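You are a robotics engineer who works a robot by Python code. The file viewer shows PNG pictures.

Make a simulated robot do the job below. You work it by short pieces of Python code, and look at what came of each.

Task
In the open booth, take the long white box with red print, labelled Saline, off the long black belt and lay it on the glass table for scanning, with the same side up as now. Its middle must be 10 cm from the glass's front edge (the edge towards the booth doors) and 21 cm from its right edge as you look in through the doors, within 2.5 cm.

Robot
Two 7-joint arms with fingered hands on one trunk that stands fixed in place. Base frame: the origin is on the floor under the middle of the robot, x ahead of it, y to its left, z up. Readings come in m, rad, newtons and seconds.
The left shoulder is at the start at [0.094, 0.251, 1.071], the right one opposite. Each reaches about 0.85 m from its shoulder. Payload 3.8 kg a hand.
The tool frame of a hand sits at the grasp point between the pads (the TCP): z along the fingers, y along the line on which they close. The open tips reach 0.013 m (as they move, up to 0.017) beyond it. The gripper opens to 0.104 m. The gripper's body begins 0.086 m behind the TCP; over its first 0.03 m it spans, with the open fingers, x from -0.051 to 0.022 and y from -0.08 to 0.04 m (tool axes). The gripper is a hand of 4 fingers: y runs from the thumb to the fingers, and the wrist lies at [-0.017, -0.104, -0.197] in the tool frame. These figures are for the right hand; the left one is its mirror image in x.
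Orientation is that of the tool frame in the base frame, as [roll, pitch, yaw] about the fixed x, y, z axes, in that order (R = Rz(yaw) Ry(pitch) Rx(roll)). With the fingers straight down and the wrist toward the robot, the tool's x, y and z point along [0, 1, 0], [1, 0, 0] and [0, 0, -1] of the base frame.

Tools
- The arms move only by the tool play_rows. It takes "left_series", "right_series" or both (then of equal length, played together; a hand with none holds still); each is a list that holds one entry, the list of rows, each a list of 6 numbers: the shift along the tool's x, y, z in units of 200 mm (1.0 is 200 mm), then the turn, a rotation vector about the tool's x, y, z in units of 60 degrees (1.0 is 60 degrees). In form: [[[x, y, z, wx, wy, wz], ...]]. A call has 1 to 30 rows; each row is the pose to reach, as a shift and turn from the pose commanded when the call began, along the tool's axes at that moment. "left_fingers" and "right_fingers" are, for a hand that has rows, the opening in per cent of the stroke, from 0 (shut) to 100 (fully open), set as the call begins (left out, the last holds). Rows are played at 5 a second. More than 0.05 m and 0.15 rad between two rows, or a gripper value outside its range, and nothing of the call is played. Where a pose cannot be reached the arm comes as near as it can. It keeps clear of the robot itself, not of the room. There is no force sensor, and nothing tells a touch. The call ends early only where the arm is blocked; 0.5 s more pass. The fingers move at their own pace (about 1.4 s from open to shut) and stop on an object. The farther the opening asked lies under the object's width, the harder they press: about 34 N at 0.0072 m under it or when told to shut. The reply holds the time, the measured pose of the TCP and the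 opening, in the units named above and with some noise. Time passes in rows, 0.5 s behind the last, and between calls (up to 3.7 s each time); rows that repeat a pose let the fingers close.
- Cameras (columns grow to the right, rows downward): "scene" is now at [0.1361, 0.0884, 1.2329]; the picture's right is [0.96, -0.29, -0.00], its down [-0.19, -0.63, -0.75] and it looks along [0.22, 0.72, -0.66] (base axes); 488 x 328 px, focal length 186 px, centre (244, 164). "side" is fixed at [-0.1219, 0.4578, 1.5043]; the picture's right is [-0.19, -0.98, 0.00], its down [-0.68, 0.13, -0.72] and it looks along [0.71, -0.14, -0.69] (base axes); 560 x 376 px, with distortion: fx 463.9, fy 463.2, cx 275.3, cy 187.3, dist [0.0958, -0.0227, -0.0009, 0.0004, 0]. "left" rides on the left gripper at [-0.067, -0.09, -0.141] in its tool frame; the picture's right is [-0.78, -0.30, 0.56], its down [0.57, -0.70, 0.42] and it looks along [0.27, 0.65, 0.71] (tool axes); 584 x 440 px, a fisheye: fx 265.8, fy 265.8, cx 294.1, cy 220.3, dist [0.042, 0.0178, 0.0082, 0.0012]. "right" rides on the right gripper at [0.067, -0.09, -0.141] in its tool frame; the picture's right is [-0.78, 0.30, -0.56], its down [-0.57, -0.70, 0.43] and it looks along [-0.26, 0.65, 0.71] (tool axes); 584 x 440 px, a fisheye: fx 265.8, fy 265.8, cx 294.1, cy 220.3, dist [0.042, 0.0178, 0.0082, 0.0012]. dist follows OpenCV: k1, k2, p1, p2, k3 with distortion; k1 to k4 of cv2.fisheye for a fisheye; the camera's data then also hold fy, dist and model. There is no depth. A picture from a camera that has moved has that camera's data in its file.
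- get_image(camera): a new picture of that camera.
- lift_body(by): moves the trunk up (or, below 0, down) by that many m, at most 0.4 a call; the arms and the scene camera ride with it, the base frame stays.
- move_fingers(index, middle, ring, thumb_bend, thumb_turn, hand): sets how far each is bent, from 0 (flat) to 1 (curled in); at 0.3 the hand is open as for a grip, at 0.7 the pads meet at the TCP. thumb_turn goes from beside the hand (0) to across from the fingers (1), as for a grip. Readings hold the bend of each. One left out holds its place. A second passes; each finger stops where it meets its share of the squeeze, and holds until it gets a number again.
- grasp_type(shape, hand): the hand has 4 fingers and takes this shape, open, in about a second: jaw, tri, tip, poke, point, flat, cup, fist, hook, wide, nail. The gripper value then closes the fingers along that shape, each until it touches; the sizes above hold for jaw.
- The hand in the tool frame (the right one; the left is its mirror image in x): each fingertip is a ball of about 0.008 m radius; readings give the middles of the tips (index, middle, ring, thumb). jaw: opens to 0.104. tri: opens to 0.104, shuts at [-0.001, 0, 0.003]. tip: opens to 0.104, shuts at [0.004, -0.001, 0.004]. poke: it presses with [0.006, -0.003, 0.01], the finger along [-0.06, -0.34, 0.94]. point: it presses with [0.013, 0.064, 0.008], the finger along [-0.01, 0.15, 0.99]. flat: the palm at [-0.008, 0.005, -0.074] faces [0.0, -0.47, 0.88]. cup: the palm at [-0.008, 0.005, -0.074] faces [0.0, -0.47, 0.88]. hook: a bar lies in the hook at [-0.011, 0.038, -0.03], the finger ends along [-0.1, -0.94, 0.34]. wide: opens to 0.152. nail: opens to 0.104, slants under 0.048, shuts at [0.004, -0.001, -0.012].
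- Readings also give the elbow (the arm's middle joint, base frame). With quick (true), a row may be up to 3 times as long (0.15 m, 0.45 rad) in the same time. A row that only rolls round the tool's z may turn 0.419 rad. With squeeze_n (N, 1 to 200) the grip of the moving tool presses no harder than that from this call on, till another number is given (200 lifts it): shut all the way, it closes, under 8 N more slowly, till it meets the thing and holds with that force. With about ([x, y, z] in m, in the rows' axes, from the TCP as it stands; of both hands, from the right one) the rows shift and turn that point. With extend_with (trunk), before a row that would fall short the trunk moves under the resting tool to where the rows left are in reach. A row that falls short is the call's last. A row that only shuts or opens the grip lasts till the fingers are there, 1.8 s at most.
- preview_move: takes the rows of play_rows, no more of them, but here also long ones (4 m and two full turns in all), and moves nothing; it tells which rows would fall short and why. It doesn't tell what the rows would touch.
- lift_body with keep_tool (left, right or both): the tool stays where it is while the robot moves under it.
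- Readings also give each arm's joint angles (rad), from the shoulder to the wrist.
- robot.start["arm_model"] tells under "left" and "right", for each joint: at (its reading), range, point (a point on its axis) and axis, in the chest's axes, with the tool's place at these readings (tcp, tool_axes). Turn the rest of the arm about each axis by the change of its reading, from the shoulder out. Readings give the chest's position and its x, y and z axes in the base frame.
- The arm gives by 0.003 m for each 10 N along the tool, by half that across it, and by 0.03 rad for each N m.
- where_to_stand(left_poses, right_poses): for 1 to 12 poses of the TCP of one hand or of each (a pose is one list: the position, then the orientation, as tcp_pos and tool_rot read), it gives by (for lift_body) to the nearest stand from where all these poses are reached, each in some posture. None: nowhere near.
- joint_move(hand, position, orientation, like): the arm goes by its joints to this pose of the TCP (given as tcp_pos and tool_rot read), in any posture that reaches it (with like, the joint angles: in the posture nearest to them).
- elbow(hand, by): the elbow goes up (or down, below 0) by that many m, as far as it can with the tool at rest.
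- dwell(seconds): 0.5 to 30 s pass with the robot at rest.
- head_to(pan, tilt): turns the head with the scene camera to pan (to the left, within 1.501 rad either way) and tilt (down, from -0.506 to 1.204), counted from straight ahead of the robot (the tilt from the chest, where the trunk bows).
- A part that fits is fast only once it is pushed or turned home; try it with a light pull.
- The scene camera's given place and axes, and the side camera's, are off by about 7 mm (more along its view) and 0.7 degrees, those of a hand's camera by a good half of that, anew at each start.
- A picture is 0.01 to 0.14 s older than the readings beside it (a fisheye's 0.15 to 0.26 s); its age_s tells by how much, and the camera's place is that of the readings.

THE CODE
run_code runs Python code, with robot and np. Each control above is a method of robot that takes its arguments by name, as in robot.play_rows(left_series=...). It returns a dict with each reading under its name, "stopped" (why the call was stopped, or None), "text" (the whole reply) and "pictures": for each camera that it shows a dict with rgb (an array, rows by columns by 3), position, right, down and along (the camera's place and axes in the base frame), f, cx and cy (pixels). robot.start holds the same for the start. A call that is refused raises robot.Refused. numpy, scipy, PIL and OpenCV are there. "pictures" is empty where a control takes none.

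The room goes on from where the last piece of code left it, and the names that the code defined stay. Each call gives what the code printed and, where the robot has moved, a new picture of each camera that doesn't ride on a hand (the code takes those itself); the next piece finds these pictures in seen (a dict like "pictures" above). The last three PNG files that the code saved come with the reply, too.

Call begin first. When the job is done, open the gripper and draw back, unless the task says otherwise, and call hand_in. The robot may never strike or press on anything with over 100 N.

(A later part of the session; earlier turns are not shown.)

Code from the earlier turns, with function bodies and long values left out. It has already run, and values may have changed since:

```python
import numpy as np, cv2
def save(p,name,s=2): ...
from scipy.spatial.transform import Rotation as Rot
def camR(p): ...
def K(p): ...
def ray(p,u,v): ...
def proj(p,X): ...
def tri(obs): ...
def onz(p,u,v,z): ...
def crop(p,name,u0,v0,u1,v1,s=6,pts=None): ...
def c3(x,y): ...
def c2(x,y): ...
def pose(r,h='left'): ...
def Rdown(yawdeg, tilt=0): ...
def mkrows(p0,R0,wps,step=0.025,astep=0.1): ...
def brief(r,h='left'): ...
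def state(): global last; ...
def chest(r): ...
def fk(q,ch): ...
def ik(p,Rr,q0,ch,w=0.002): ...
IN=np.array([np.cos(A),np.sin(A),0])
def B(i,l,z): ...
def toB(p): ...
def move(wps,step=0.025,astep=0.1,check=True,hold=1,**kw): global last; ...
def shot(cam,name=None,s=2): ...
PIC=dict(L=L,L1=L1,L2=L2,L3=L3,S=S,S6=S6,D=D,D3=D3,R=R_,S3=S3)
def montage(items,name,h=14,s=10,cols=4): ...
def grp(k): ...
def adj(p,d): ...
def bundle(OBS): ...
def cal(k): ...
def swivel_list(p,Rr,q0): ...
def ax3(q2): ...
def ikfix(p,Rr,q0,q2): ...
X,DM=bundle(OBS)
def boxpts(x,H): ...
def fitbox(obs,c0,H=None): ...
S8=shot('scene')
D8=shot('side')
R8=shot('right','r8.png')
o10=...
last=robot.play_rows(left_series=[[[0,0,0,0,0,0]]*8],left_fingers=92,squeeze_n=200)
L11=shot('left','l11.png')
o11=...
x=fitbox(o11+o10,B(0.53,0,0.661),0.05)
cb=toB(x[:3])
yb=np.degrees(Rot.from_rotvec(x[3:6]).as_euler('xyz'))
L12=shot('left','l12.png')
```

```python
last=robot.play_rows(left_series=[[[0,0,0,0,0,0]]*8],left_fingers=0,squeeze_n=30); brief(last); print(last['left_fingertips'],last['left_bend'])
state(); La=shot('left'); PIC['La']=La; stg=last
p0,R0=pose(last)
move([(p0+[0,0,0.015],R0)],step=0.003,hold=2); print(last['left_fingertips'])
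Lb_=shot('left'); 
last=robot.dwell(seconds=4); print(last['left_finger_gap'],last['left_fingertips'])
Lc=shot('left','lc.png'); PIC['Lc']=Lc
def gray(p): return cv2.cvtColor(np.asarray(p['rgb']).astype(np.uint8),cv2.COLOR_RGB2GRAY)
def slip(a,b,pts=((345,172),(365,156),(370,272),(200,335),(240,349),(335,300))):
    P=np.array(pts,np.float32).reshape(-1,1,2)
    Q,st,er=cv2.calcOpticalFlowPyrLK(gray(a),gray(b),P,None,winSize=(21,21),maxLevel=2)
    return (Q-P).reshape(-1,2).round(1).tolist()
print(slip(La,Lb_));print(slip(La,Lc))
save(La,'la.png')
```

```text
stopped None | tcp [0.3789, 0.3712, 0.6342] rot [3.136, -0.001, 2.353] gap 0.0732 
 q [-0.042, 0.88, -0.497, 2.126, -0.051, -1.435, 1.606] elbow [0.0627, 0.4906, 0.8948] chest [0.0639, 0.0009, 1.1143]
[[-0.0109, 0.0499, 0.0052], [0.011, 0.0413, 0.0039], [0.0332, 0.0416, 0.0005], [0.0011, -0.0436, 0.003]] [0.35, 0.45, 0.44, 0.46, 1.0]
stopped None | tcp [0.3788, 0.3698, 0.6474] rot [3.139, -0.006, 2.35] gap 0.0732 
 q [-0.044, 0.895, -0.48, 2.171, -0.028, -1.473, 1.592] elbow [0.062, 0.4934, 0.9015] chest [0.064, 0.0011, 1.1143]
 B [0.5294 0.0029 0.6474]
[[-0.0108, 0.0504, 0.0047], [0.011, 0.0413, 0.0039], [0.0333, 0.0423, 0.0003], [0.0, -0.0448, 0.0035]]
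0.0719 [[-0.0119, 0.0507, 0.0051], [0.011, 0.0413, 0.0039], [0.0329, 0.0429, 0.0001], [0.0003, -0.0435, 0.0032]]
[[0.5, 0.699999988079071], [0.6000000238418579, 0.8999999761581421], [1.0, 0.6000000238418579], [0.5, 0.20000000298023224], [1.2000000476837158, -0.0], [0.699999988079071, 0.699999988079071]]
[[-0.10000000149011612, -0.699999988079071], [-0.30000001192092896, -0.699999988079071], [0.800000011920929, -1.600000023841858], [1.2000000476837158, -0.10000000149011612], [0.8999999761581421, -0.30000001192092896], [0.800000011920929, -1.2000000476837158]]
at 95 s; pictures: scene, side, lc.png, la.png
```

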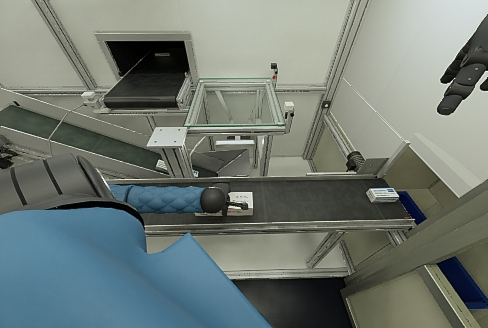

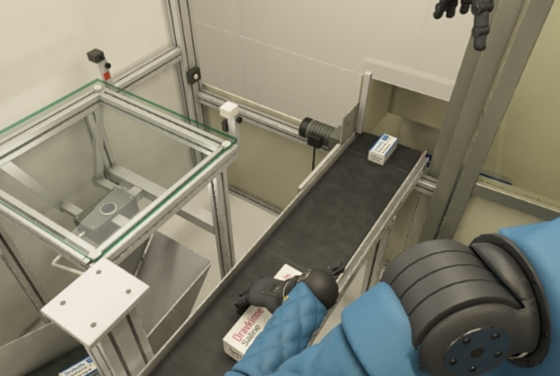

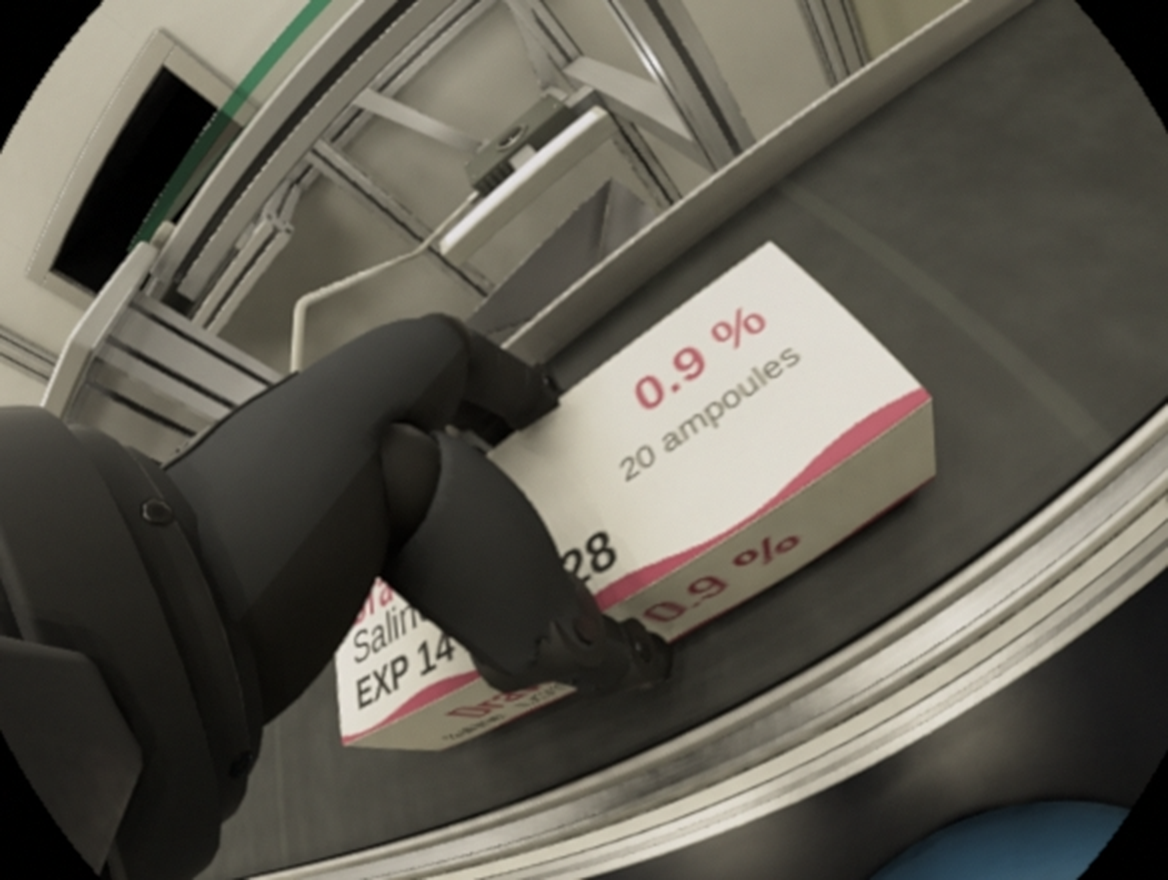

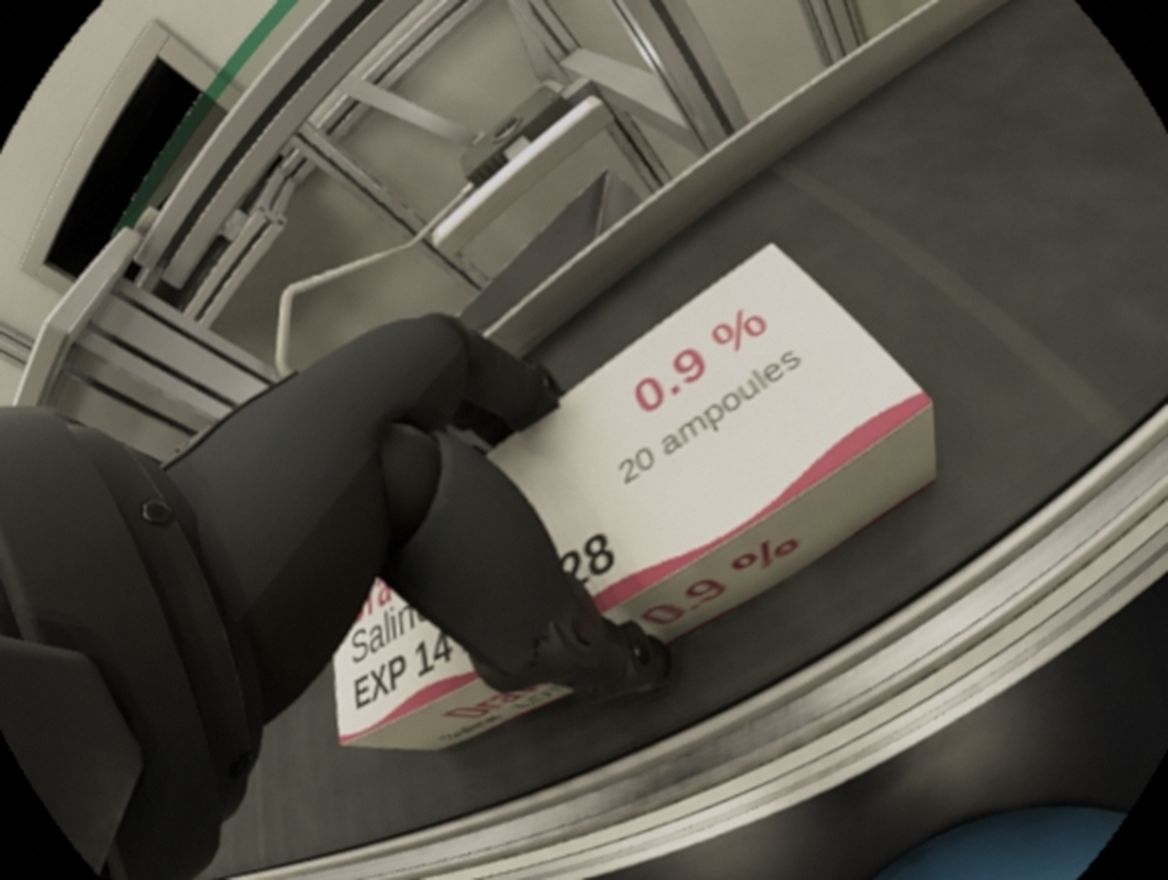

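```python
def slip(a,b,pts=((345,172),(365,156),(370,272),(200,335),(240,349),(335,300))):
    P=np.array(pts,np.float32).reshape(-1,1,2)
    Q,st,er=cv2.calcOpticalFlowPyrLK(gray(a),gray(b),P,None,winSize=(21,21),maxLevel=2)
    return ' '.join('(%.1f,%.1f)'%tuple(d) for d in (Q-P).reshape(-1,2))
p0,R0=pose(last)
for k in range(2):
    p0,R0=pose(last)
    move([(p0+B(0.025,0,0.015),R0),(p0,R0),(p0+B(0.025,0,0.015),R0),(p0,R0)],step=0.015,hold=2); print(last['left_fingertips'])
    Ld=shot('left'); print(slip(La,Ld))
last=robot.dwell(seconds=4); print(last['left_finger_gap'],last['left_fingertips'])
Ld=shot('left','ld.png'); PIC['Ld']=Ld; print(slip(La,Ld))
```

```text
stopped None | tcp [0.3776, 0.3708, 0.6494] rot [3.139, -0.006, 2.35] gap 0.0719 
 q [-0.047, 0.899, -0.476, 2.171, -0.026, -1.47, 1.593] elbow [0.0619, 0.494, 0.9] chest [0.0641, 0.0011, 1.1141]
 B [0.5292 0.0044 0.6494]
[[-0.0116, 0.0516, 0.0051], [0.011, 0.0413, 0.0039], [0.0329, 0.0429, 0.0001], [0.0003, -0.0435, 0.0032]]
(-0.1,-1.1) (-0.4,-1.2) (0.8,-2.1) (1.4,-0.2) (1.0,-0.3) (0.9,-1.5)
stopped None | tcp [0.3779, 0.3685, 0.6487] rot [3.139, -0.006, 2.35] gap 0.0718 
 q [-0.042, 0.895, -0.48, 2.171, -0.026, -1.475, 1.592] elbow [0.0642, 0.4973, 0.8973] chest [0.0642, 0.0011, 1.1138]
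 B [0.5278 0.0026 0.6487]
[[-0.0116, 0.0516, 0.0051], [0.011, 0.0413, 0.0039], [0.0335, 0.0416, 0.0], [0.0003, -0.0435, 0.0032]]
(0.1,-0.3) (-0.0,-0.2) (0.3,-1.0) (0.7,-0.8) (0.2,-0.6) (0.3,-0.9)
0.0695 [[-0.0116, 0.0516, 0.0051], [0.011, 0.0413, 0.0039], [0.0331, 0.043, 0.0005], [0.0003, -0.0435, 0.0032]]
(0.1,-0.3) (-0.1,-0.3) (0.8,-1.2) (1.1,-0.4) (0.6,-0.4) (0.8,-1.0)
at 104 s; pictures: scene, side, ld.png
```

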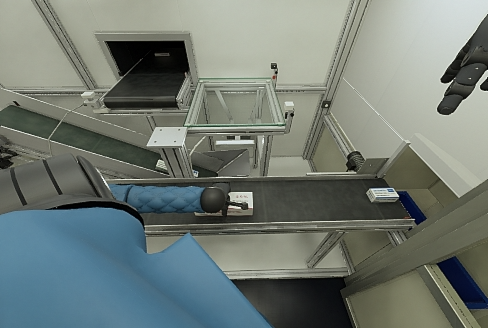

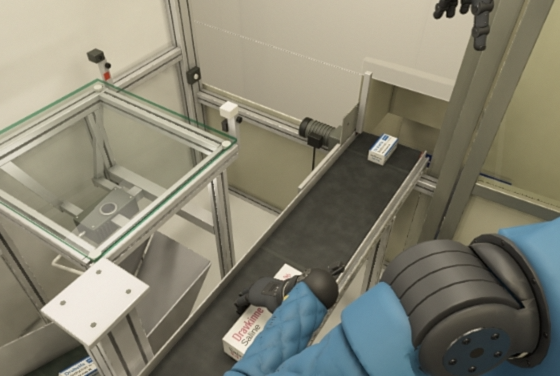

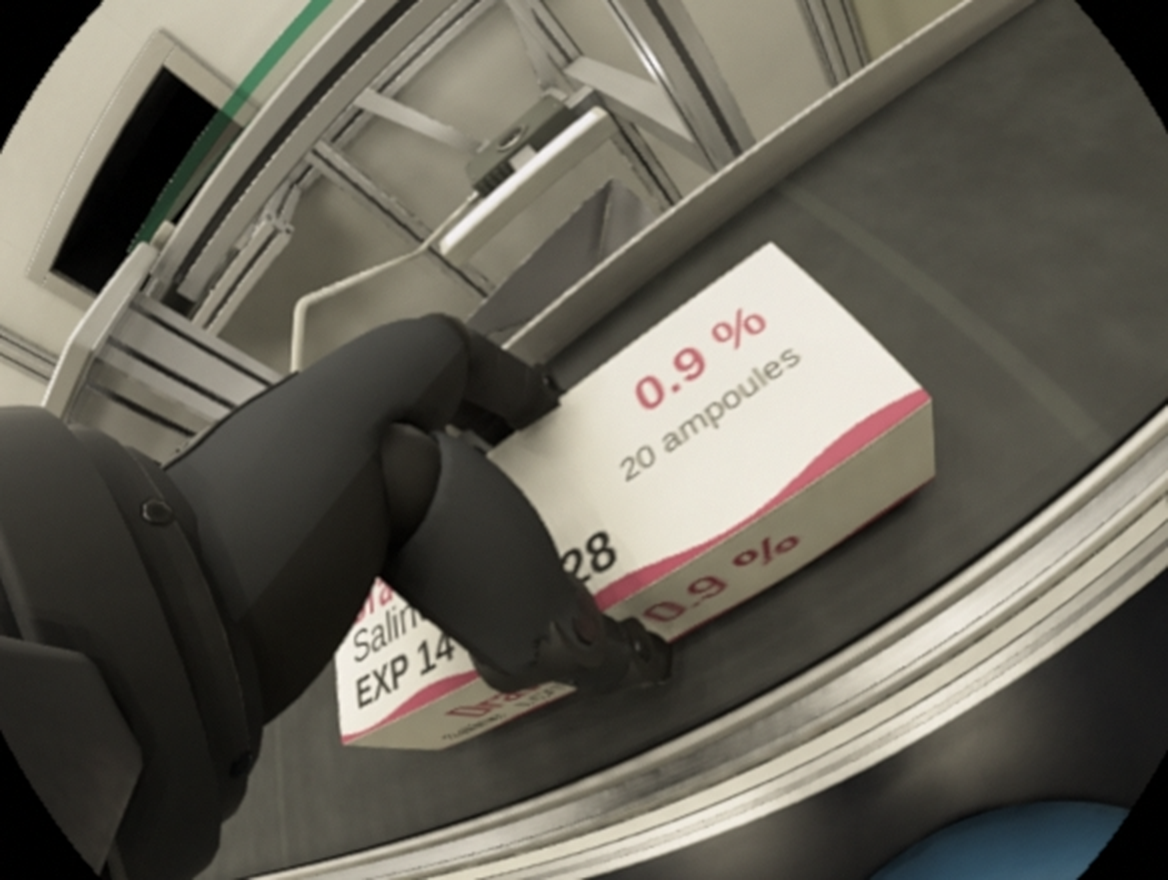

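```python
def maxslip(a,b):
    P=np.array(((345,172),(365,156),(370,272),(200,335),(240,349),(335,300)),np.float32).reshape(-1,1,2)
    Q,st,er=cv2.calcOpticalFlowPyrLK(gray(a),gray(b),P,None,winSize=(21,21),maxLevel=2)
    return float(np.median(np.linalg.norm((Q-P).reshape(-1,2),axis=1)))
for wp in [B(0.56,0.0,0.71),B(0.60,-0.005,0.79),B(0.64,-0.015,0.89)]:
    if not move([(wp,Rdown(44.5))],step=0.008,hold=1): break
    Le=shot('left'); s=maxslip(La,Le); print(slip(La,Le))
    if s>4 or last['left_finger_gap']<0.06: print('SLIP'); break
save(Le,'le.png'); PIC['Le']=Le
```

```text
stopped None | tcp [0.4027, 0.3892, 0.71] rot [-3.142, 0.003, 2.349] gap 0.0695 
 q [0.023, 0.997, -0.367, 2.264, 0.166, -1.557, 1.534] elbow [0.0827, 0.515, 0.9244] chest [0.0644, 0.0012, 1.1134]
 B [0.56   0.0002 0.71  ]
(0.1,-0.6) (-0.1,-0.5) (0.6,-1.4) (1.1,-0.6) (0.2,-0.5) (0.8,-1.2)
stopped None | tcp [0.436, 0.4142, 0.7895] rot [-3.142, 0.003, 2.349] gap 0.0692 
 q [0.176, 1.087, -0.241, 2.293, 0.412, -1.667, 1.436] elbow [0.1114, 0.5336, 0.9538] chest [0.0645, 0.0013, 1.1135]
 B [ 0.6014 -0.0049  0.7895]
(0.2,-0.4) (-0.0,-0.4) (1.0,-1.5) (1.3,-0.4) (0.3,-0.4) (1.0,-1.0)
stopped None | tcp [0.4713, 0.4318, 0.8896] rot [-3.139, -0.007, 2.347] gap 0.0686 
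 q [0.511, 1.091, -0.197, 2.236, 0.628, -1.873, 1.269] elbow [0.1587, 0.5331, 0.976] chest [0.0646, 0.0021, 1.1135]
 B [ 0.639  -0.0168  0.8896]
(-38.5,-56.8) (-0.4,-88.0) (-2.7,16.1) (2.4,-2.8) (39.0,-3.6) (5.2,11.4)
SLIP
at 113 s; pictures: scene, side, le.png
```

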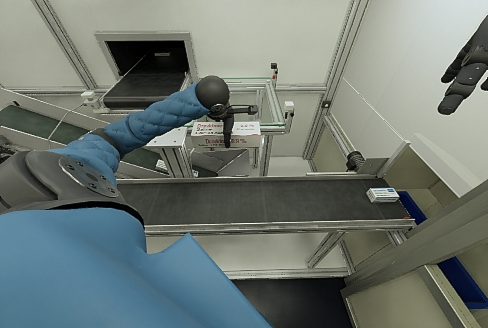

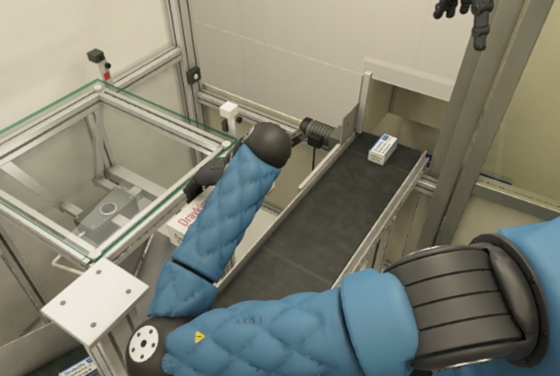

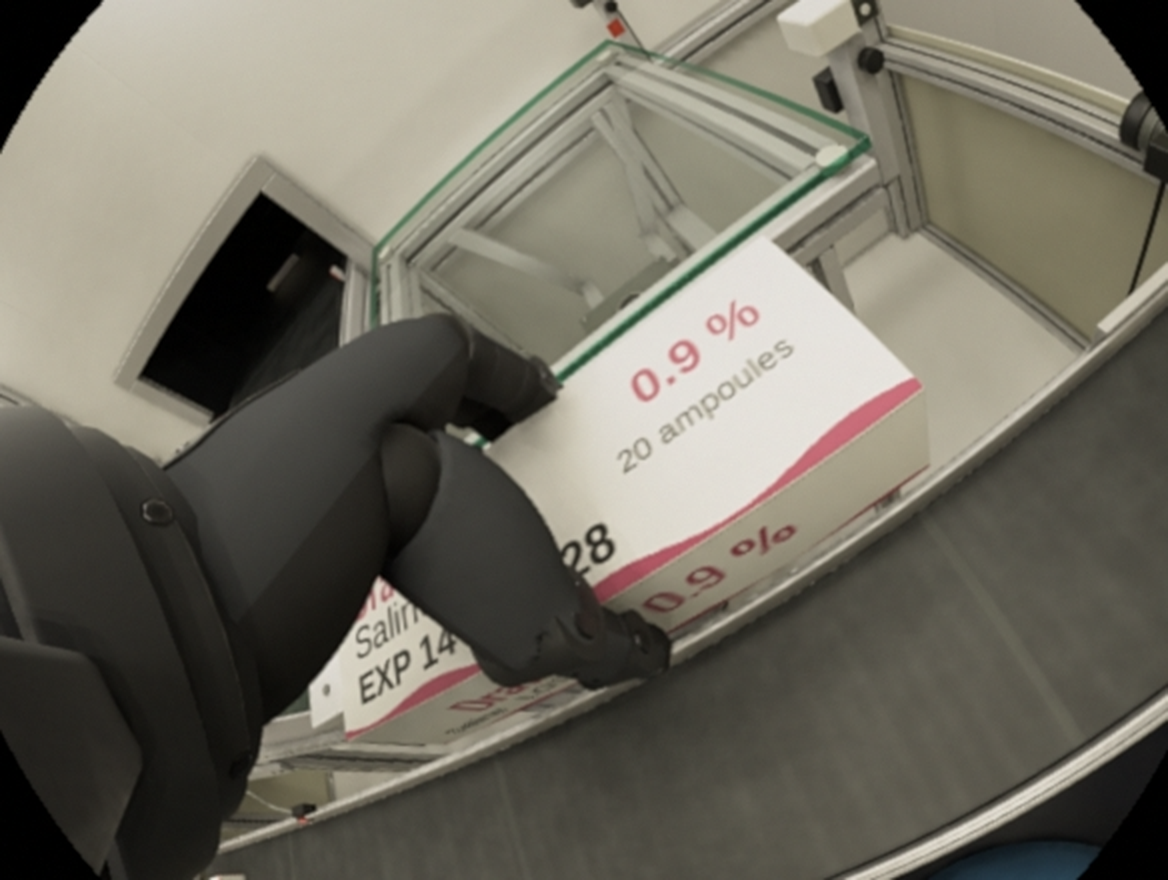

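```python
def slip2(a,b,pts=((345,172),(365,156),(350,205),(370,272),(205,330),(240,349),(335,300))):
    ga,gb=gray(a),gray(b);out=[]
    for u,v in pts:
        T=ga[v-8:v+9,u-8:u+9];W=gb[v-22:v+23,u-22:u+23]
        m=cv2.matchTemplate(W,T,cv2.TM_CCOEFF_NORMED);j,i=np.unravel_index(m.argmax(),m.shape);out.append((int(i)-14,int(j)-14,round(float(m.max()),2)))
    return out
print(slip2(La,Le)); print(last['left_fingertips'],last['left_bend'])
oe=[('FR','Le',*c2(763,233)),('NR','Le',*c2(922,383)),('NL','Le',*c2(347,739)),('NRb','Le',*c2(929,466)),('NLb','Le',*c2(445,744))]
oa=[('FR','La',*c2(772,242)),('NR','La',*c2(932,400)),('NL','La',*c2(341,743)),('NRb','La',*c2(935,478)),('NLb','La',*c2(438,751))]
for o,s in ((oa,stg),(oe,last)):
    p0,R0=pose(s);x=fitbox(o,p0+[0,0,0.028],0.05);print(toB(x[:3]),np.degrees(Rot.from_rotvec(x[3:6]).as_euler('xyz')),'in tool',R0.inv().apply(x[:3]-p0))
gi=(X['BR']-X['FR']+X['BL']-X['FL']);gi[2]=0;gi/=np.linalg.norm(gi);gl=(X['FL']-X['FR']+X['BL']-X['BR']);gl[2]=0;gl/=np.linalg.norm(gl)
T=X['FR']+0.10*gi+0.21*gl;print('target',T,toB(T),np.degrees(np.arctan2(gi[1],gi[0])),np.degrees(np.arctan2(gl[1],gl[0])))
p0,R0=pose(last)
rows=mkrows(p0,R0,[(np.r_[T[:2],0.89],Rdown(45)),(np.r_[T[:2],0.84],Rdown(45))],0.02);print(robot.preview_move(left_series=[rows])['text'])
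```

```text
[(-3, -5, 0.96), (-3, -5, 0.97), (-2, -5, 0.95), (-1, -7, 0.92), (2, -3, 0.97), (1, -3, 0.93), (0, -6, 0.98)]
[[-0.0108, 0.0489, 0.0052], [0.0113, 0.0434, 0.0034], [0.0328, 0.0445, 0.0005], [-0.0008, -0.0402, 0.0028]] [0.37, 0.42, 0.42, 0.48, 0.99]
res [-0.3  0.2  0.5 -0.5 -0.6  0.3 -0.4  0.7  0.8 -0.6]
[0.5278 0.005  0.66  ] [ 1.1926 -0.4059 44.3125] in tool [ 0.0012 -0.0025 -0.0258]
res [-0.5  0.4  0.4  0.2 -0.3 -0.3  0.2 -0.4  0.3  0.1]
[ 0.6404 -0.0142  0.9149] [ 0.2101 -0.2606 44.546 ] in tool [ 0.0027  0.0014 -0.0253]
target [0.6675 0.5969 0.8241] [ 0.8948 -0.0343  0.8241] 44.903716129715505 134.80417235712272
every row is in reach
left fingertips at the last pose, as now bent (base frame): [[0.711, 0.624, 0.836], [0.692, 0.636, 0.837], [0.676, 0.652, 0.841], [0.64, 0.568, 0.838]]
at 113 s; pictures: scene, side
```

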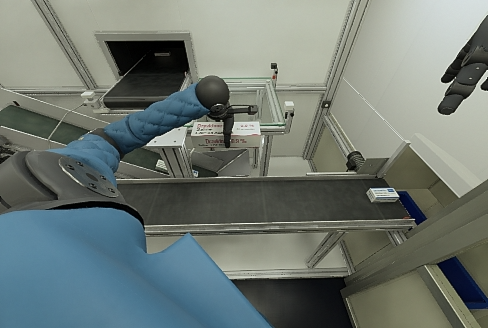

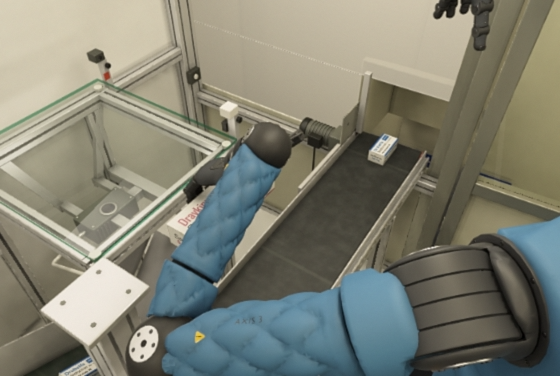

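```python
off=np.array([0.0027,0.0014,0])
Rp=Rdown(45); Pp=np.r_[T[:2],0]-Rp.apply(off)
move([(Pp+[0,0,0.888],Rp)],step=0.011,hold=2)
Lf=shot('left','lf.png'); PIC['Lf']=Lf; stf=last; print(slip2(Le,Lf),last['left_fingertips'])
```

```text
stopped None | tcp [0.6686, 0.5955, 0.8881] rot [3.135, 0.002, 2.354] gap 0.0683 
 q [1.18, 0.791, -0.435, 1.012, 0.443, -1.368, 0.625] elbow [0.2933, 0.4703, 1.0082] chest [0.0658, 0.0013, 1.1133]
 B [ 0.8946 -0.0361  0.8881]
[(1, 1, 0.98), (1, 1, 0.96), (1, 1, 0.94), (0, 1, 0.99), (0, 0, 0.99), (0, 0, 0.94), (0, 1, 0.93)] [[-0.0109, 0.049, 0.0057], [0.0114, 0.0424, 0.0047], [0.0328, 0.0445, 0.0005], [0.0, -0.0414, 0.0026]]
at 119 s; pictures: scene, side, lf.png
```

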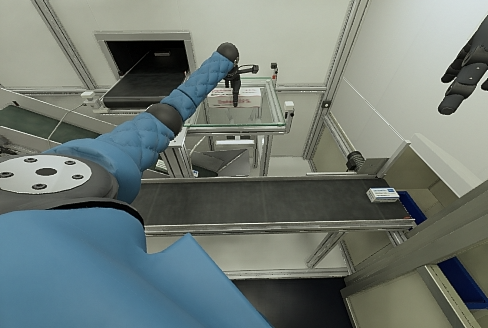

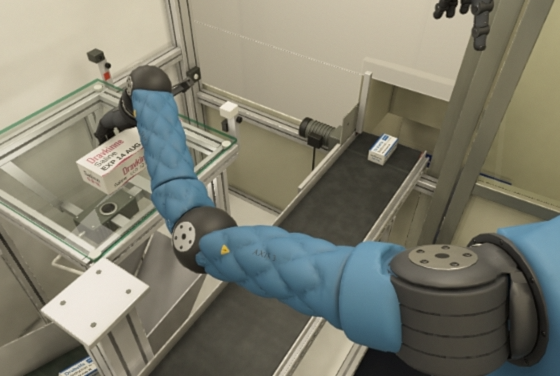

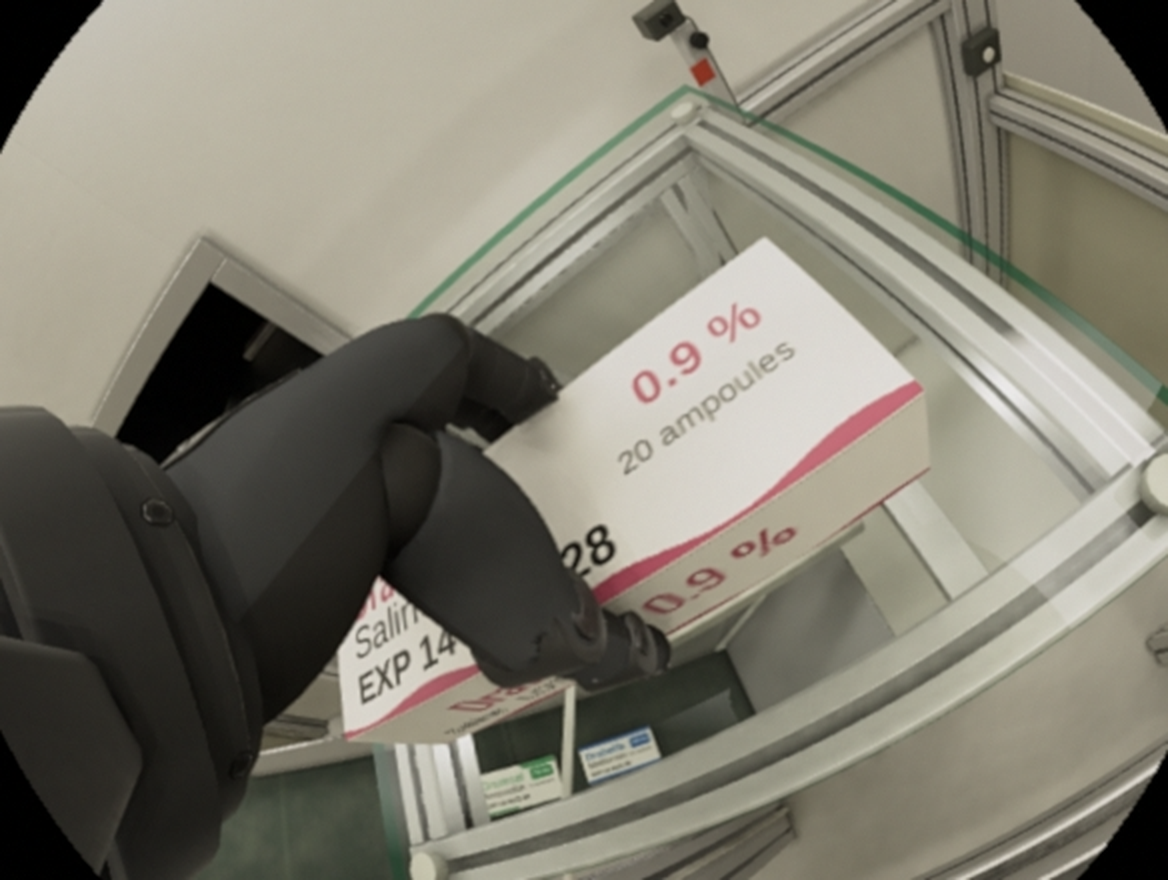

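```python
move([(Pp+[0,0,0.855],Rp)],step=0.005,hold=2)
Lg=shot('left')
def slip3(a,b):
    ga,gb=gray(a).astype(np.float32),gray(b).astype(np.float32);out=[]
    for u,v in ((345,172),(365,156),(350,205),(370,272),(205,330),(335,300)):
        m=cv2.matchTemplate(gb[v-16:v+17,u-16:u+17],ga[v-8:v+9,u-8:u+9],cv2.TM_CCOEFF_NORMED);j,i=np.unravel_index(m[1:-1,1:-1].argmax(),(15,15));j+=1;i+=1
        di=0.5*(m[j,i-1]-m[j,i+1])/(m[j,i-1]-2*m[j,i]+m[j,i+1]);dj=0.5*(m[j-1,i]-m[j+1,i])/(m[j-1,i]-2*m[j,i]+m[j+1,i])
        out.append('(%.1f,%.1f)'%(i+di-8,j+dj-8))
    return ' '.join(out)
print(slip3(Lf,Lg))
for k in range(4):
    last=robot.play_rows(left_series=[[[0,0,0.001/0.2,0,0,0],[0,0,0.002/0.2,0,0,0],[0,0,0.002/0.2,0,0,0]]]); print(last['stopped'],last['left_tcp_pos'],last['left_tool_rot'],last['left_finger_gap'])
    Lh=shot('left'); print(slip3(Lg,Lh))
save(Lh,'lh.png'); PIC['Lh']=Lh
Dh=shot('side'); PIC['Dh']=Dh; crop(Dh,'a.png',50,110,180,220,8)
```

```text
stopped None | tcp [0.667, 0.5929, 0.8563] rot [-3.139, 0.002, 2.355] gap 0.0684 
 q [1.126, 0.777, -0.429, 0.997, 0.44, -1.316, 0.644] elbow [0.2945, 0.4663, 0.9977] chest [0.0658, 0.0013, 1.1133]
 B [ 0.8917 -0.0368  0.8563]
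(0.1,0.0) (0.1,-0.0) (0.1,-0.1) (0.1,-0.1) (0.2,0.2) (0.1,-0.1)
None [0.6684, 0.5922, 0.8543] [-3.139, 0.002, 2.355] 0.0689
(-0.0,0.3) (0.0,0.3) (-0.2,0.5) (-0.6,0.7) (-0.3,-0.5) (-0.4,0.3)
None [0.6684, 0.592, 0.852] [-3.139, 0.002, 2.355] 0.069
(0.1,0.7) (0.3,0.7) (-0.0,0.9) (-0.6,1.0) (-0.7,-0.4) (-0.7,0.6)
None [0.6689, 0.5931, 0.8494] [-3.139, 0.002, 2.355] 0.0688
(-0.1,-0.0) (-0.0,-0.1) (-0.0,0.0) (0.0,0.0) (0.2,0.1) (0.1,0.0)
None [0.6678, 0.5923, 0.849] [-3.139, 0.0, 2.354] 0.0688
(0.3,0.1) (0.2,0.1) (0.3,-0.0) (0.2,-0.1) (-0.1,-0.1) (0.1,-0.1)
at 126 s; pictures: scene, side, lh.png, a.png
```

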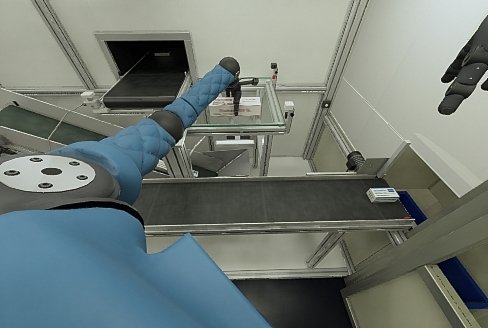

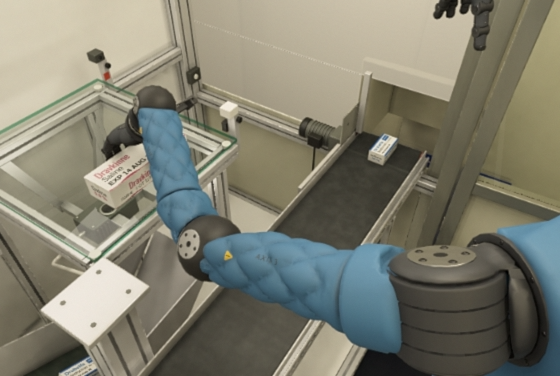

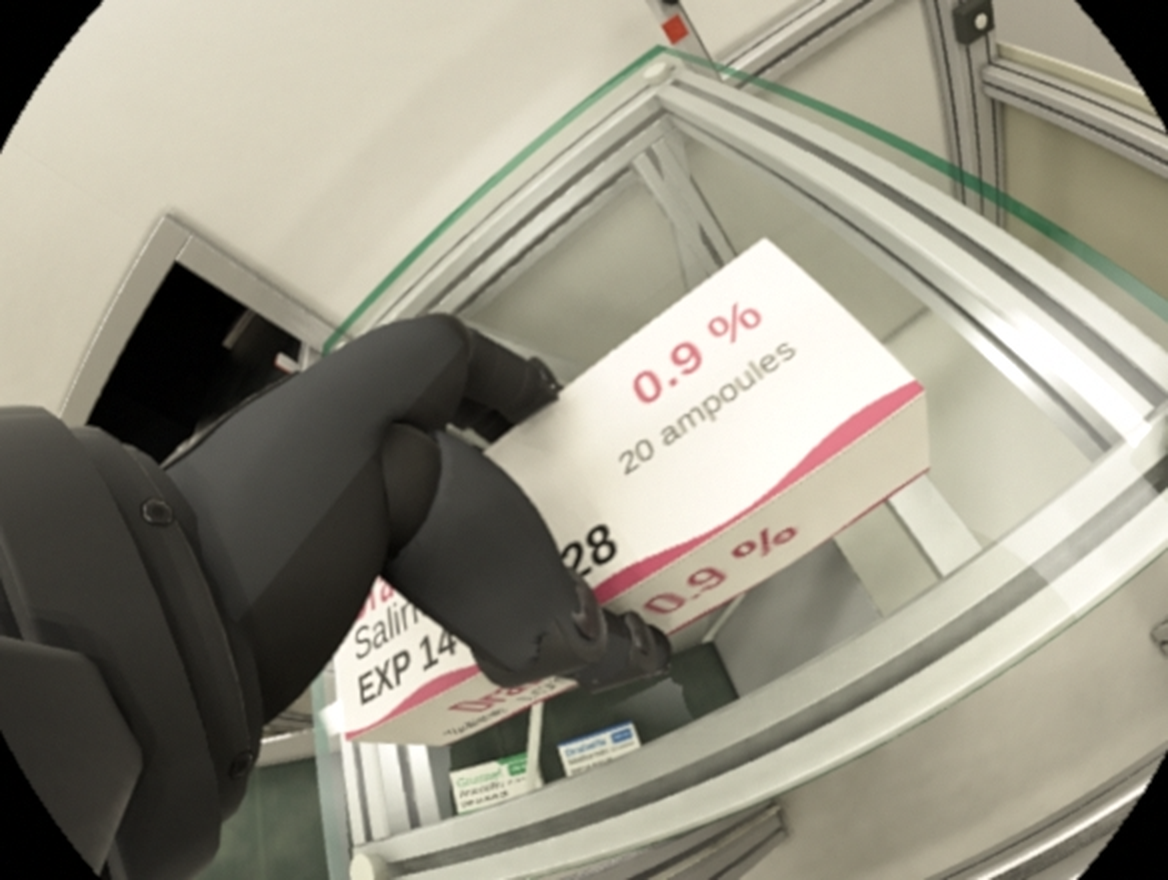

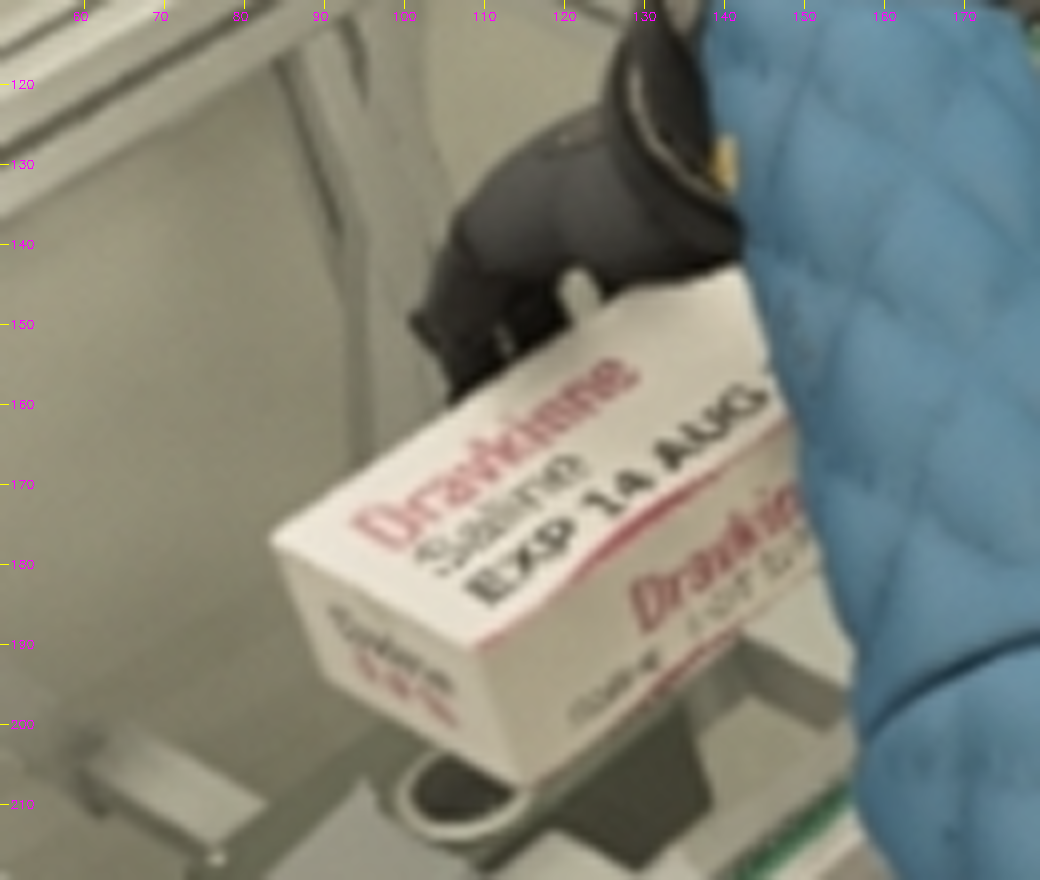

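```python
def bg(a,b):
    ga,gb=gray(a).astype(np.float32),gray(b).astype(np.float32);out=[]
    for u,v in ((330,30),(185,420),(565,215),(488,20),(300,372)):
        m=cv2.matchTemplate(gb[v-16:v+17,u-16:u+17],ga[v-8:v+9,u-8:u+9],cv2.TM_CCOEFF_NORMED);j,i=np.unravel_index(m[1:-1,1:-1].argmax(),(15,15));j+=1;i+=1
        di=0.5*(m[j,i-1]-m[j,i+1])/(m[j,i-1]-2*m[j,i]+m[j,i+1]);dj=0.5*(m[j-1,i]-m[j+1,i])/(m[j-1,i]-2*m[j,i]+m[j+1,i])
        out.append('(%.1f,%.1f)'%(i+di-8,j+dj-8))
    return ' '.join(out)
prev=Lh
for k in range(2):
    last=robot.play_rows(left_series=[[[0,0,0.001/0.2,0,0,0],[0,0,0.002/0.2,0,0,0],[0,0,0.002/0.2,0,0,0]]]); print(last['stopped'],last['left_tcp_pos'],last['left_tool_rot'],last['left_finger_gap'])
    Li=shot('left'); print('box',slip3(Lg,Li)); print('bg',bg(prev,Li)); prev=Li
    Di=shot('side')
    ga,gb=gray(Dh).astype(np.float32),gray(Di).astype(np.float32)
    print('side',cv2.phaseCorrelate(ga[165:200,90:135].copy(),gb[165:200,90:135].copy(),cv2.createHanningWindow((45,35),cv2.CV_32F)))
```

```text
None [0.6678, 0.5926, 0.8485] [-3.133, -0.001, 2.354] 0.0685
box (0.3,0.1) (0.2,0.0) (0.2,-0.1) (0.1,-0.0) (-0.5,0.0) (0.0,-0.0)
bg (-0.1,-0.9) (-0.0,-0.0) (0.2,-0.1) (-0.0,-0.7) (0.3,-0.7)
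side ((0.3025624177922488, 0.17353765886419836), 0.9960526726864002)
None [0.6691, 0.5933, 0.8486] [-3.137, 0.001, 2.358] 0.0685
box (0.3,0.3) (0.2,0.3) (0.1,0.1) (-0.2,0.1) (-1.0,-0.4) (-0.4,0.1)
bg (0.7,0.1) (-0.8,-0.4) (-0.3,0.8) (0.4,0.9) (-0.4,-0.1)
side ((0.37387897296977357, 0.2113466564151949), 0.9812215710863655)
at 128 s; pictures: scene, side
```

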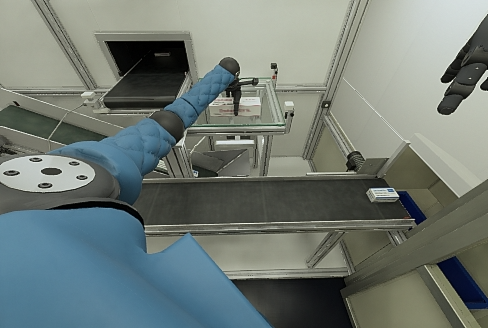

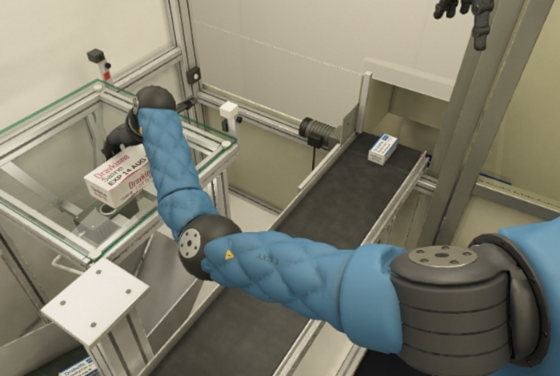

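```python
last=robot.play_rows(left_series=[[[0,0,-0.003/0.2,0,0,0]]*2]); print(last['left_tcp_pos'])
last=robot.play_rows(left_series=[[[0,0,0,0,0,0]]*7],left_fingers=100); brief(last); print(last['left_fingertips'])
Lj=shot('left','lj.png')
if last['left_finger_gap']>0.095:
    p0,R0=pose(last)
    move([(p0+[0,0,0.05],R0)],step=0.007,hold=0)
    move([(p0+[0,0,0.12]-0.02*IN,R0)],step=0.02,hold=2)
    Lk=shot('left','lk.png'); PIC['Lk']=Lk
```

```text
[0.669, 0.5931, 0.8488]
stopped None | tcp [0.6685, 0.592, 0.8467] rot [-3.139, 0.001, 2.354] gap 0.1015 
 q [1.117, 0.77, -0.429, 0.979, 0.435, -1.293, 0.646] elbow [0.2936, 0.4675, 0.9932] chest [0.0644, 0.0013, 1.1125]
[[-0.0126, 0.0589, 0.003], [0.011, 0.0591, 0.0037], [0.0345, 0.0597, 0.0003], [-0.0009, -0.0611, 0.0012]]
stopped None | tcp [0.668, 0.5914, 0.8974] rot [-3.139, 0.001, 2.354] gap 0.0937 
 q [1.203, 0.794, -0.45, 1.012, 0.457, -1.389, 0.627] elbow [0.2971, 0.4714, 1.0151] chest [0.0638, 0.0011, 1.1145]
 B [ 0.8913 -0.0386  0.8974]
stopped None | tcp [0.6552, 0.5785, 0.9662] rot [-3.139, 0.001, 2.354] gap 0.0937 
 q [1.281, 0.82, -0.435, 1.133, 0.464, -1.571, 0.62] elbow [0.2983, 0.478, 1.034] chest [0.0638, 0.0011, 1.1144]
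 B [ 0.8732 -0.039   0.9662]
at 136 s; pictures: scene, side, lj.png, lk.png
```

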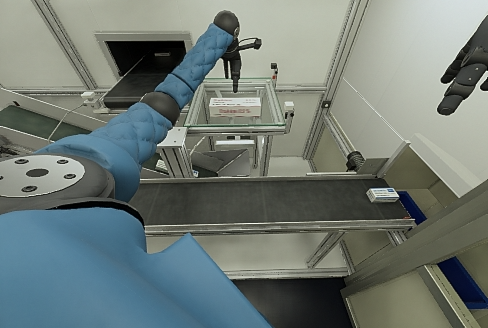

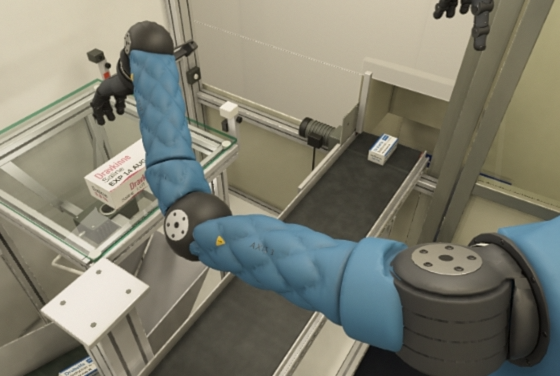

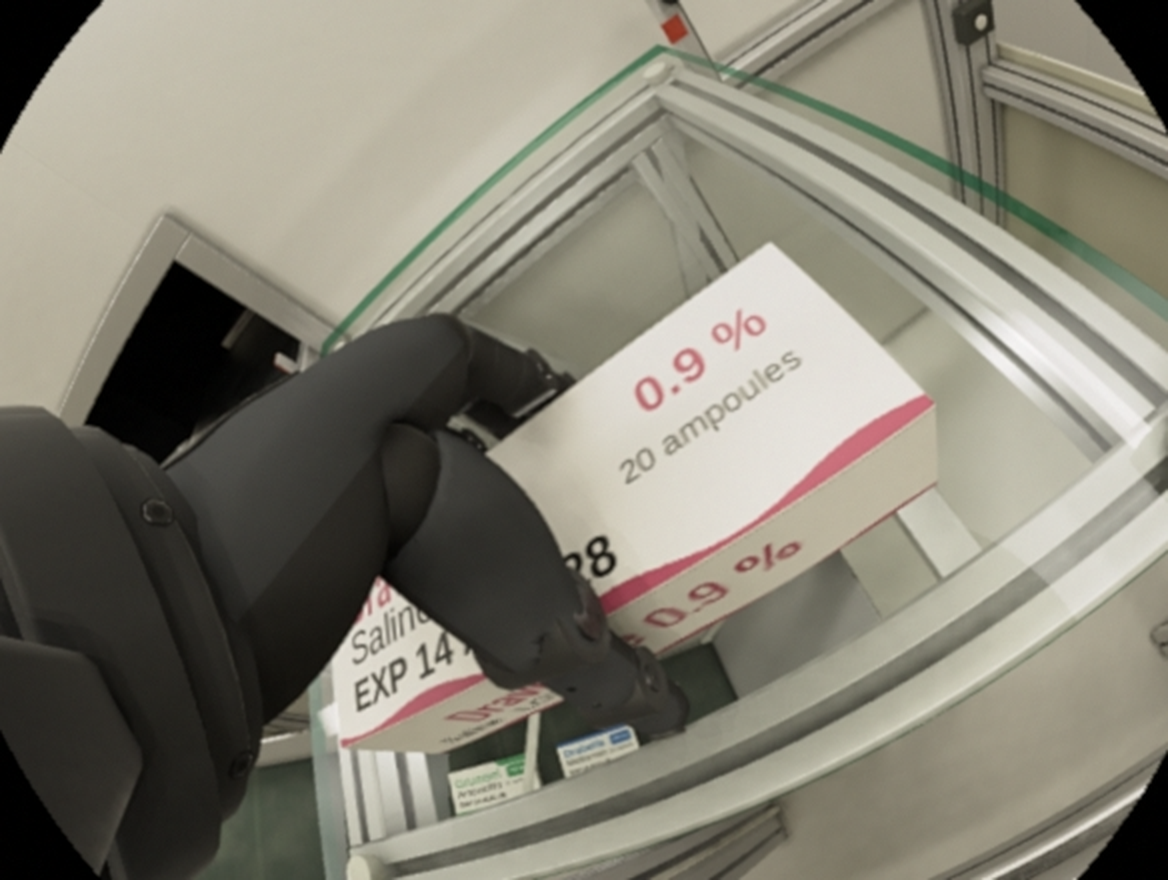

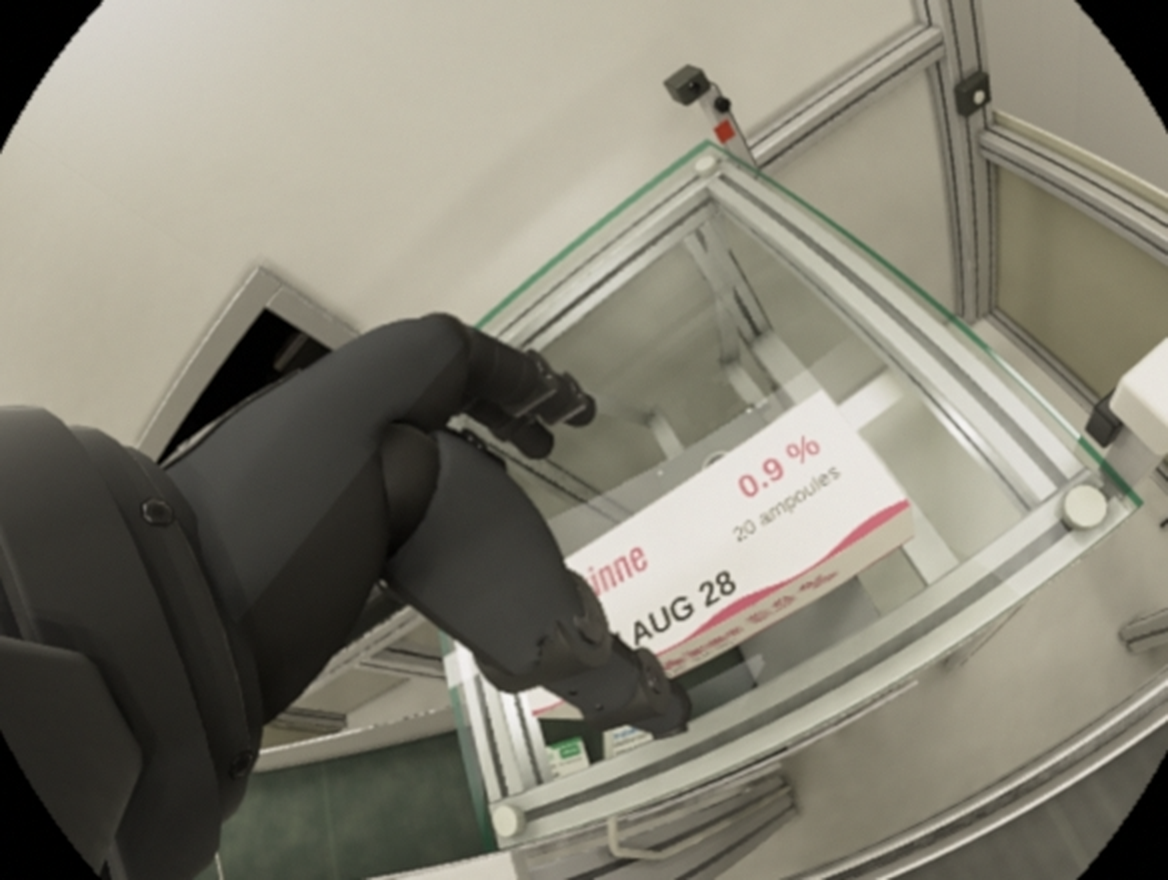

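```python
move([(B(0.70,0.03,0.98),Rdown(45))],step=0.02,hold=2)
state()
Lm=shot('left','lm.png'); PIC['Lm']=Lm; Sm=shot('scene'); PIC['Sm']=Sm; Dm=shot('side'); PIC['Dm']=Dm
ok_=[('FR','Lk',*c2(822,389)),('NR','Lk',*c2(910,506)),('NL','Lk',*c2(533,715)),('NRb','Lk',*c2(913,540)),('FL','Dm',83.5,177),('NL','Dm',109,191.5)]
x=fitbox(ok_[:4],np.r_[T[:2],0.873],0.05);P=boxpts(x,0.05)
items=[(n,k,*proj(cal(k),P[n])[0]) for k in ('Lm','Sm') for n in ('FL','FR','NL','NR','NRb')]+[(n,'Lk',*proj(cal('Lk'),P[n])[0]) for n in ('FR','NR','NL')]+[('g'+n,k,*proj(cal(k),X[n])[0]) for n,k in (('FR','Lk'),('FL','Lk'),('BR','Lk'),('FR','Lm'),('BR','Lm'),('FR','Sm'),('FL','Sm'))]
montage(items,'m1.png',cols=5)
d=x[:3]-X['FR'];print('from front edge',d@gi,'from right edge',d@gl,'top z',x[2],np.degrees(Rot.from_rotvec(x[3:6]).as_euler('xyz')))
```

```text
stopped None | tcp [0.4838, 0.5102, 0.9808] rot [-3.141, 0.001, 2.354] gap 0.0937 
 q [0.709, 1.326, -0.169, 2.039, 0.911, -1.782, 1.122] elbow [0.146, 0.5624, 1.0531] chest [0.0655, 0.0021, 1.1114]
 B [0.7024 0.0309 0.9808]
res [ 0.   0.8 -0.2  0.3 -0.4 -0.1  0.5 -1.1]
from front edge 0.0960243249929262 from right edge 0.2090332263931561 top z 0.8727397412907881 [-0.1796  0.1162 43.6276]
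at 143 s; pictures: scene, side, lm.png, m1.png
```

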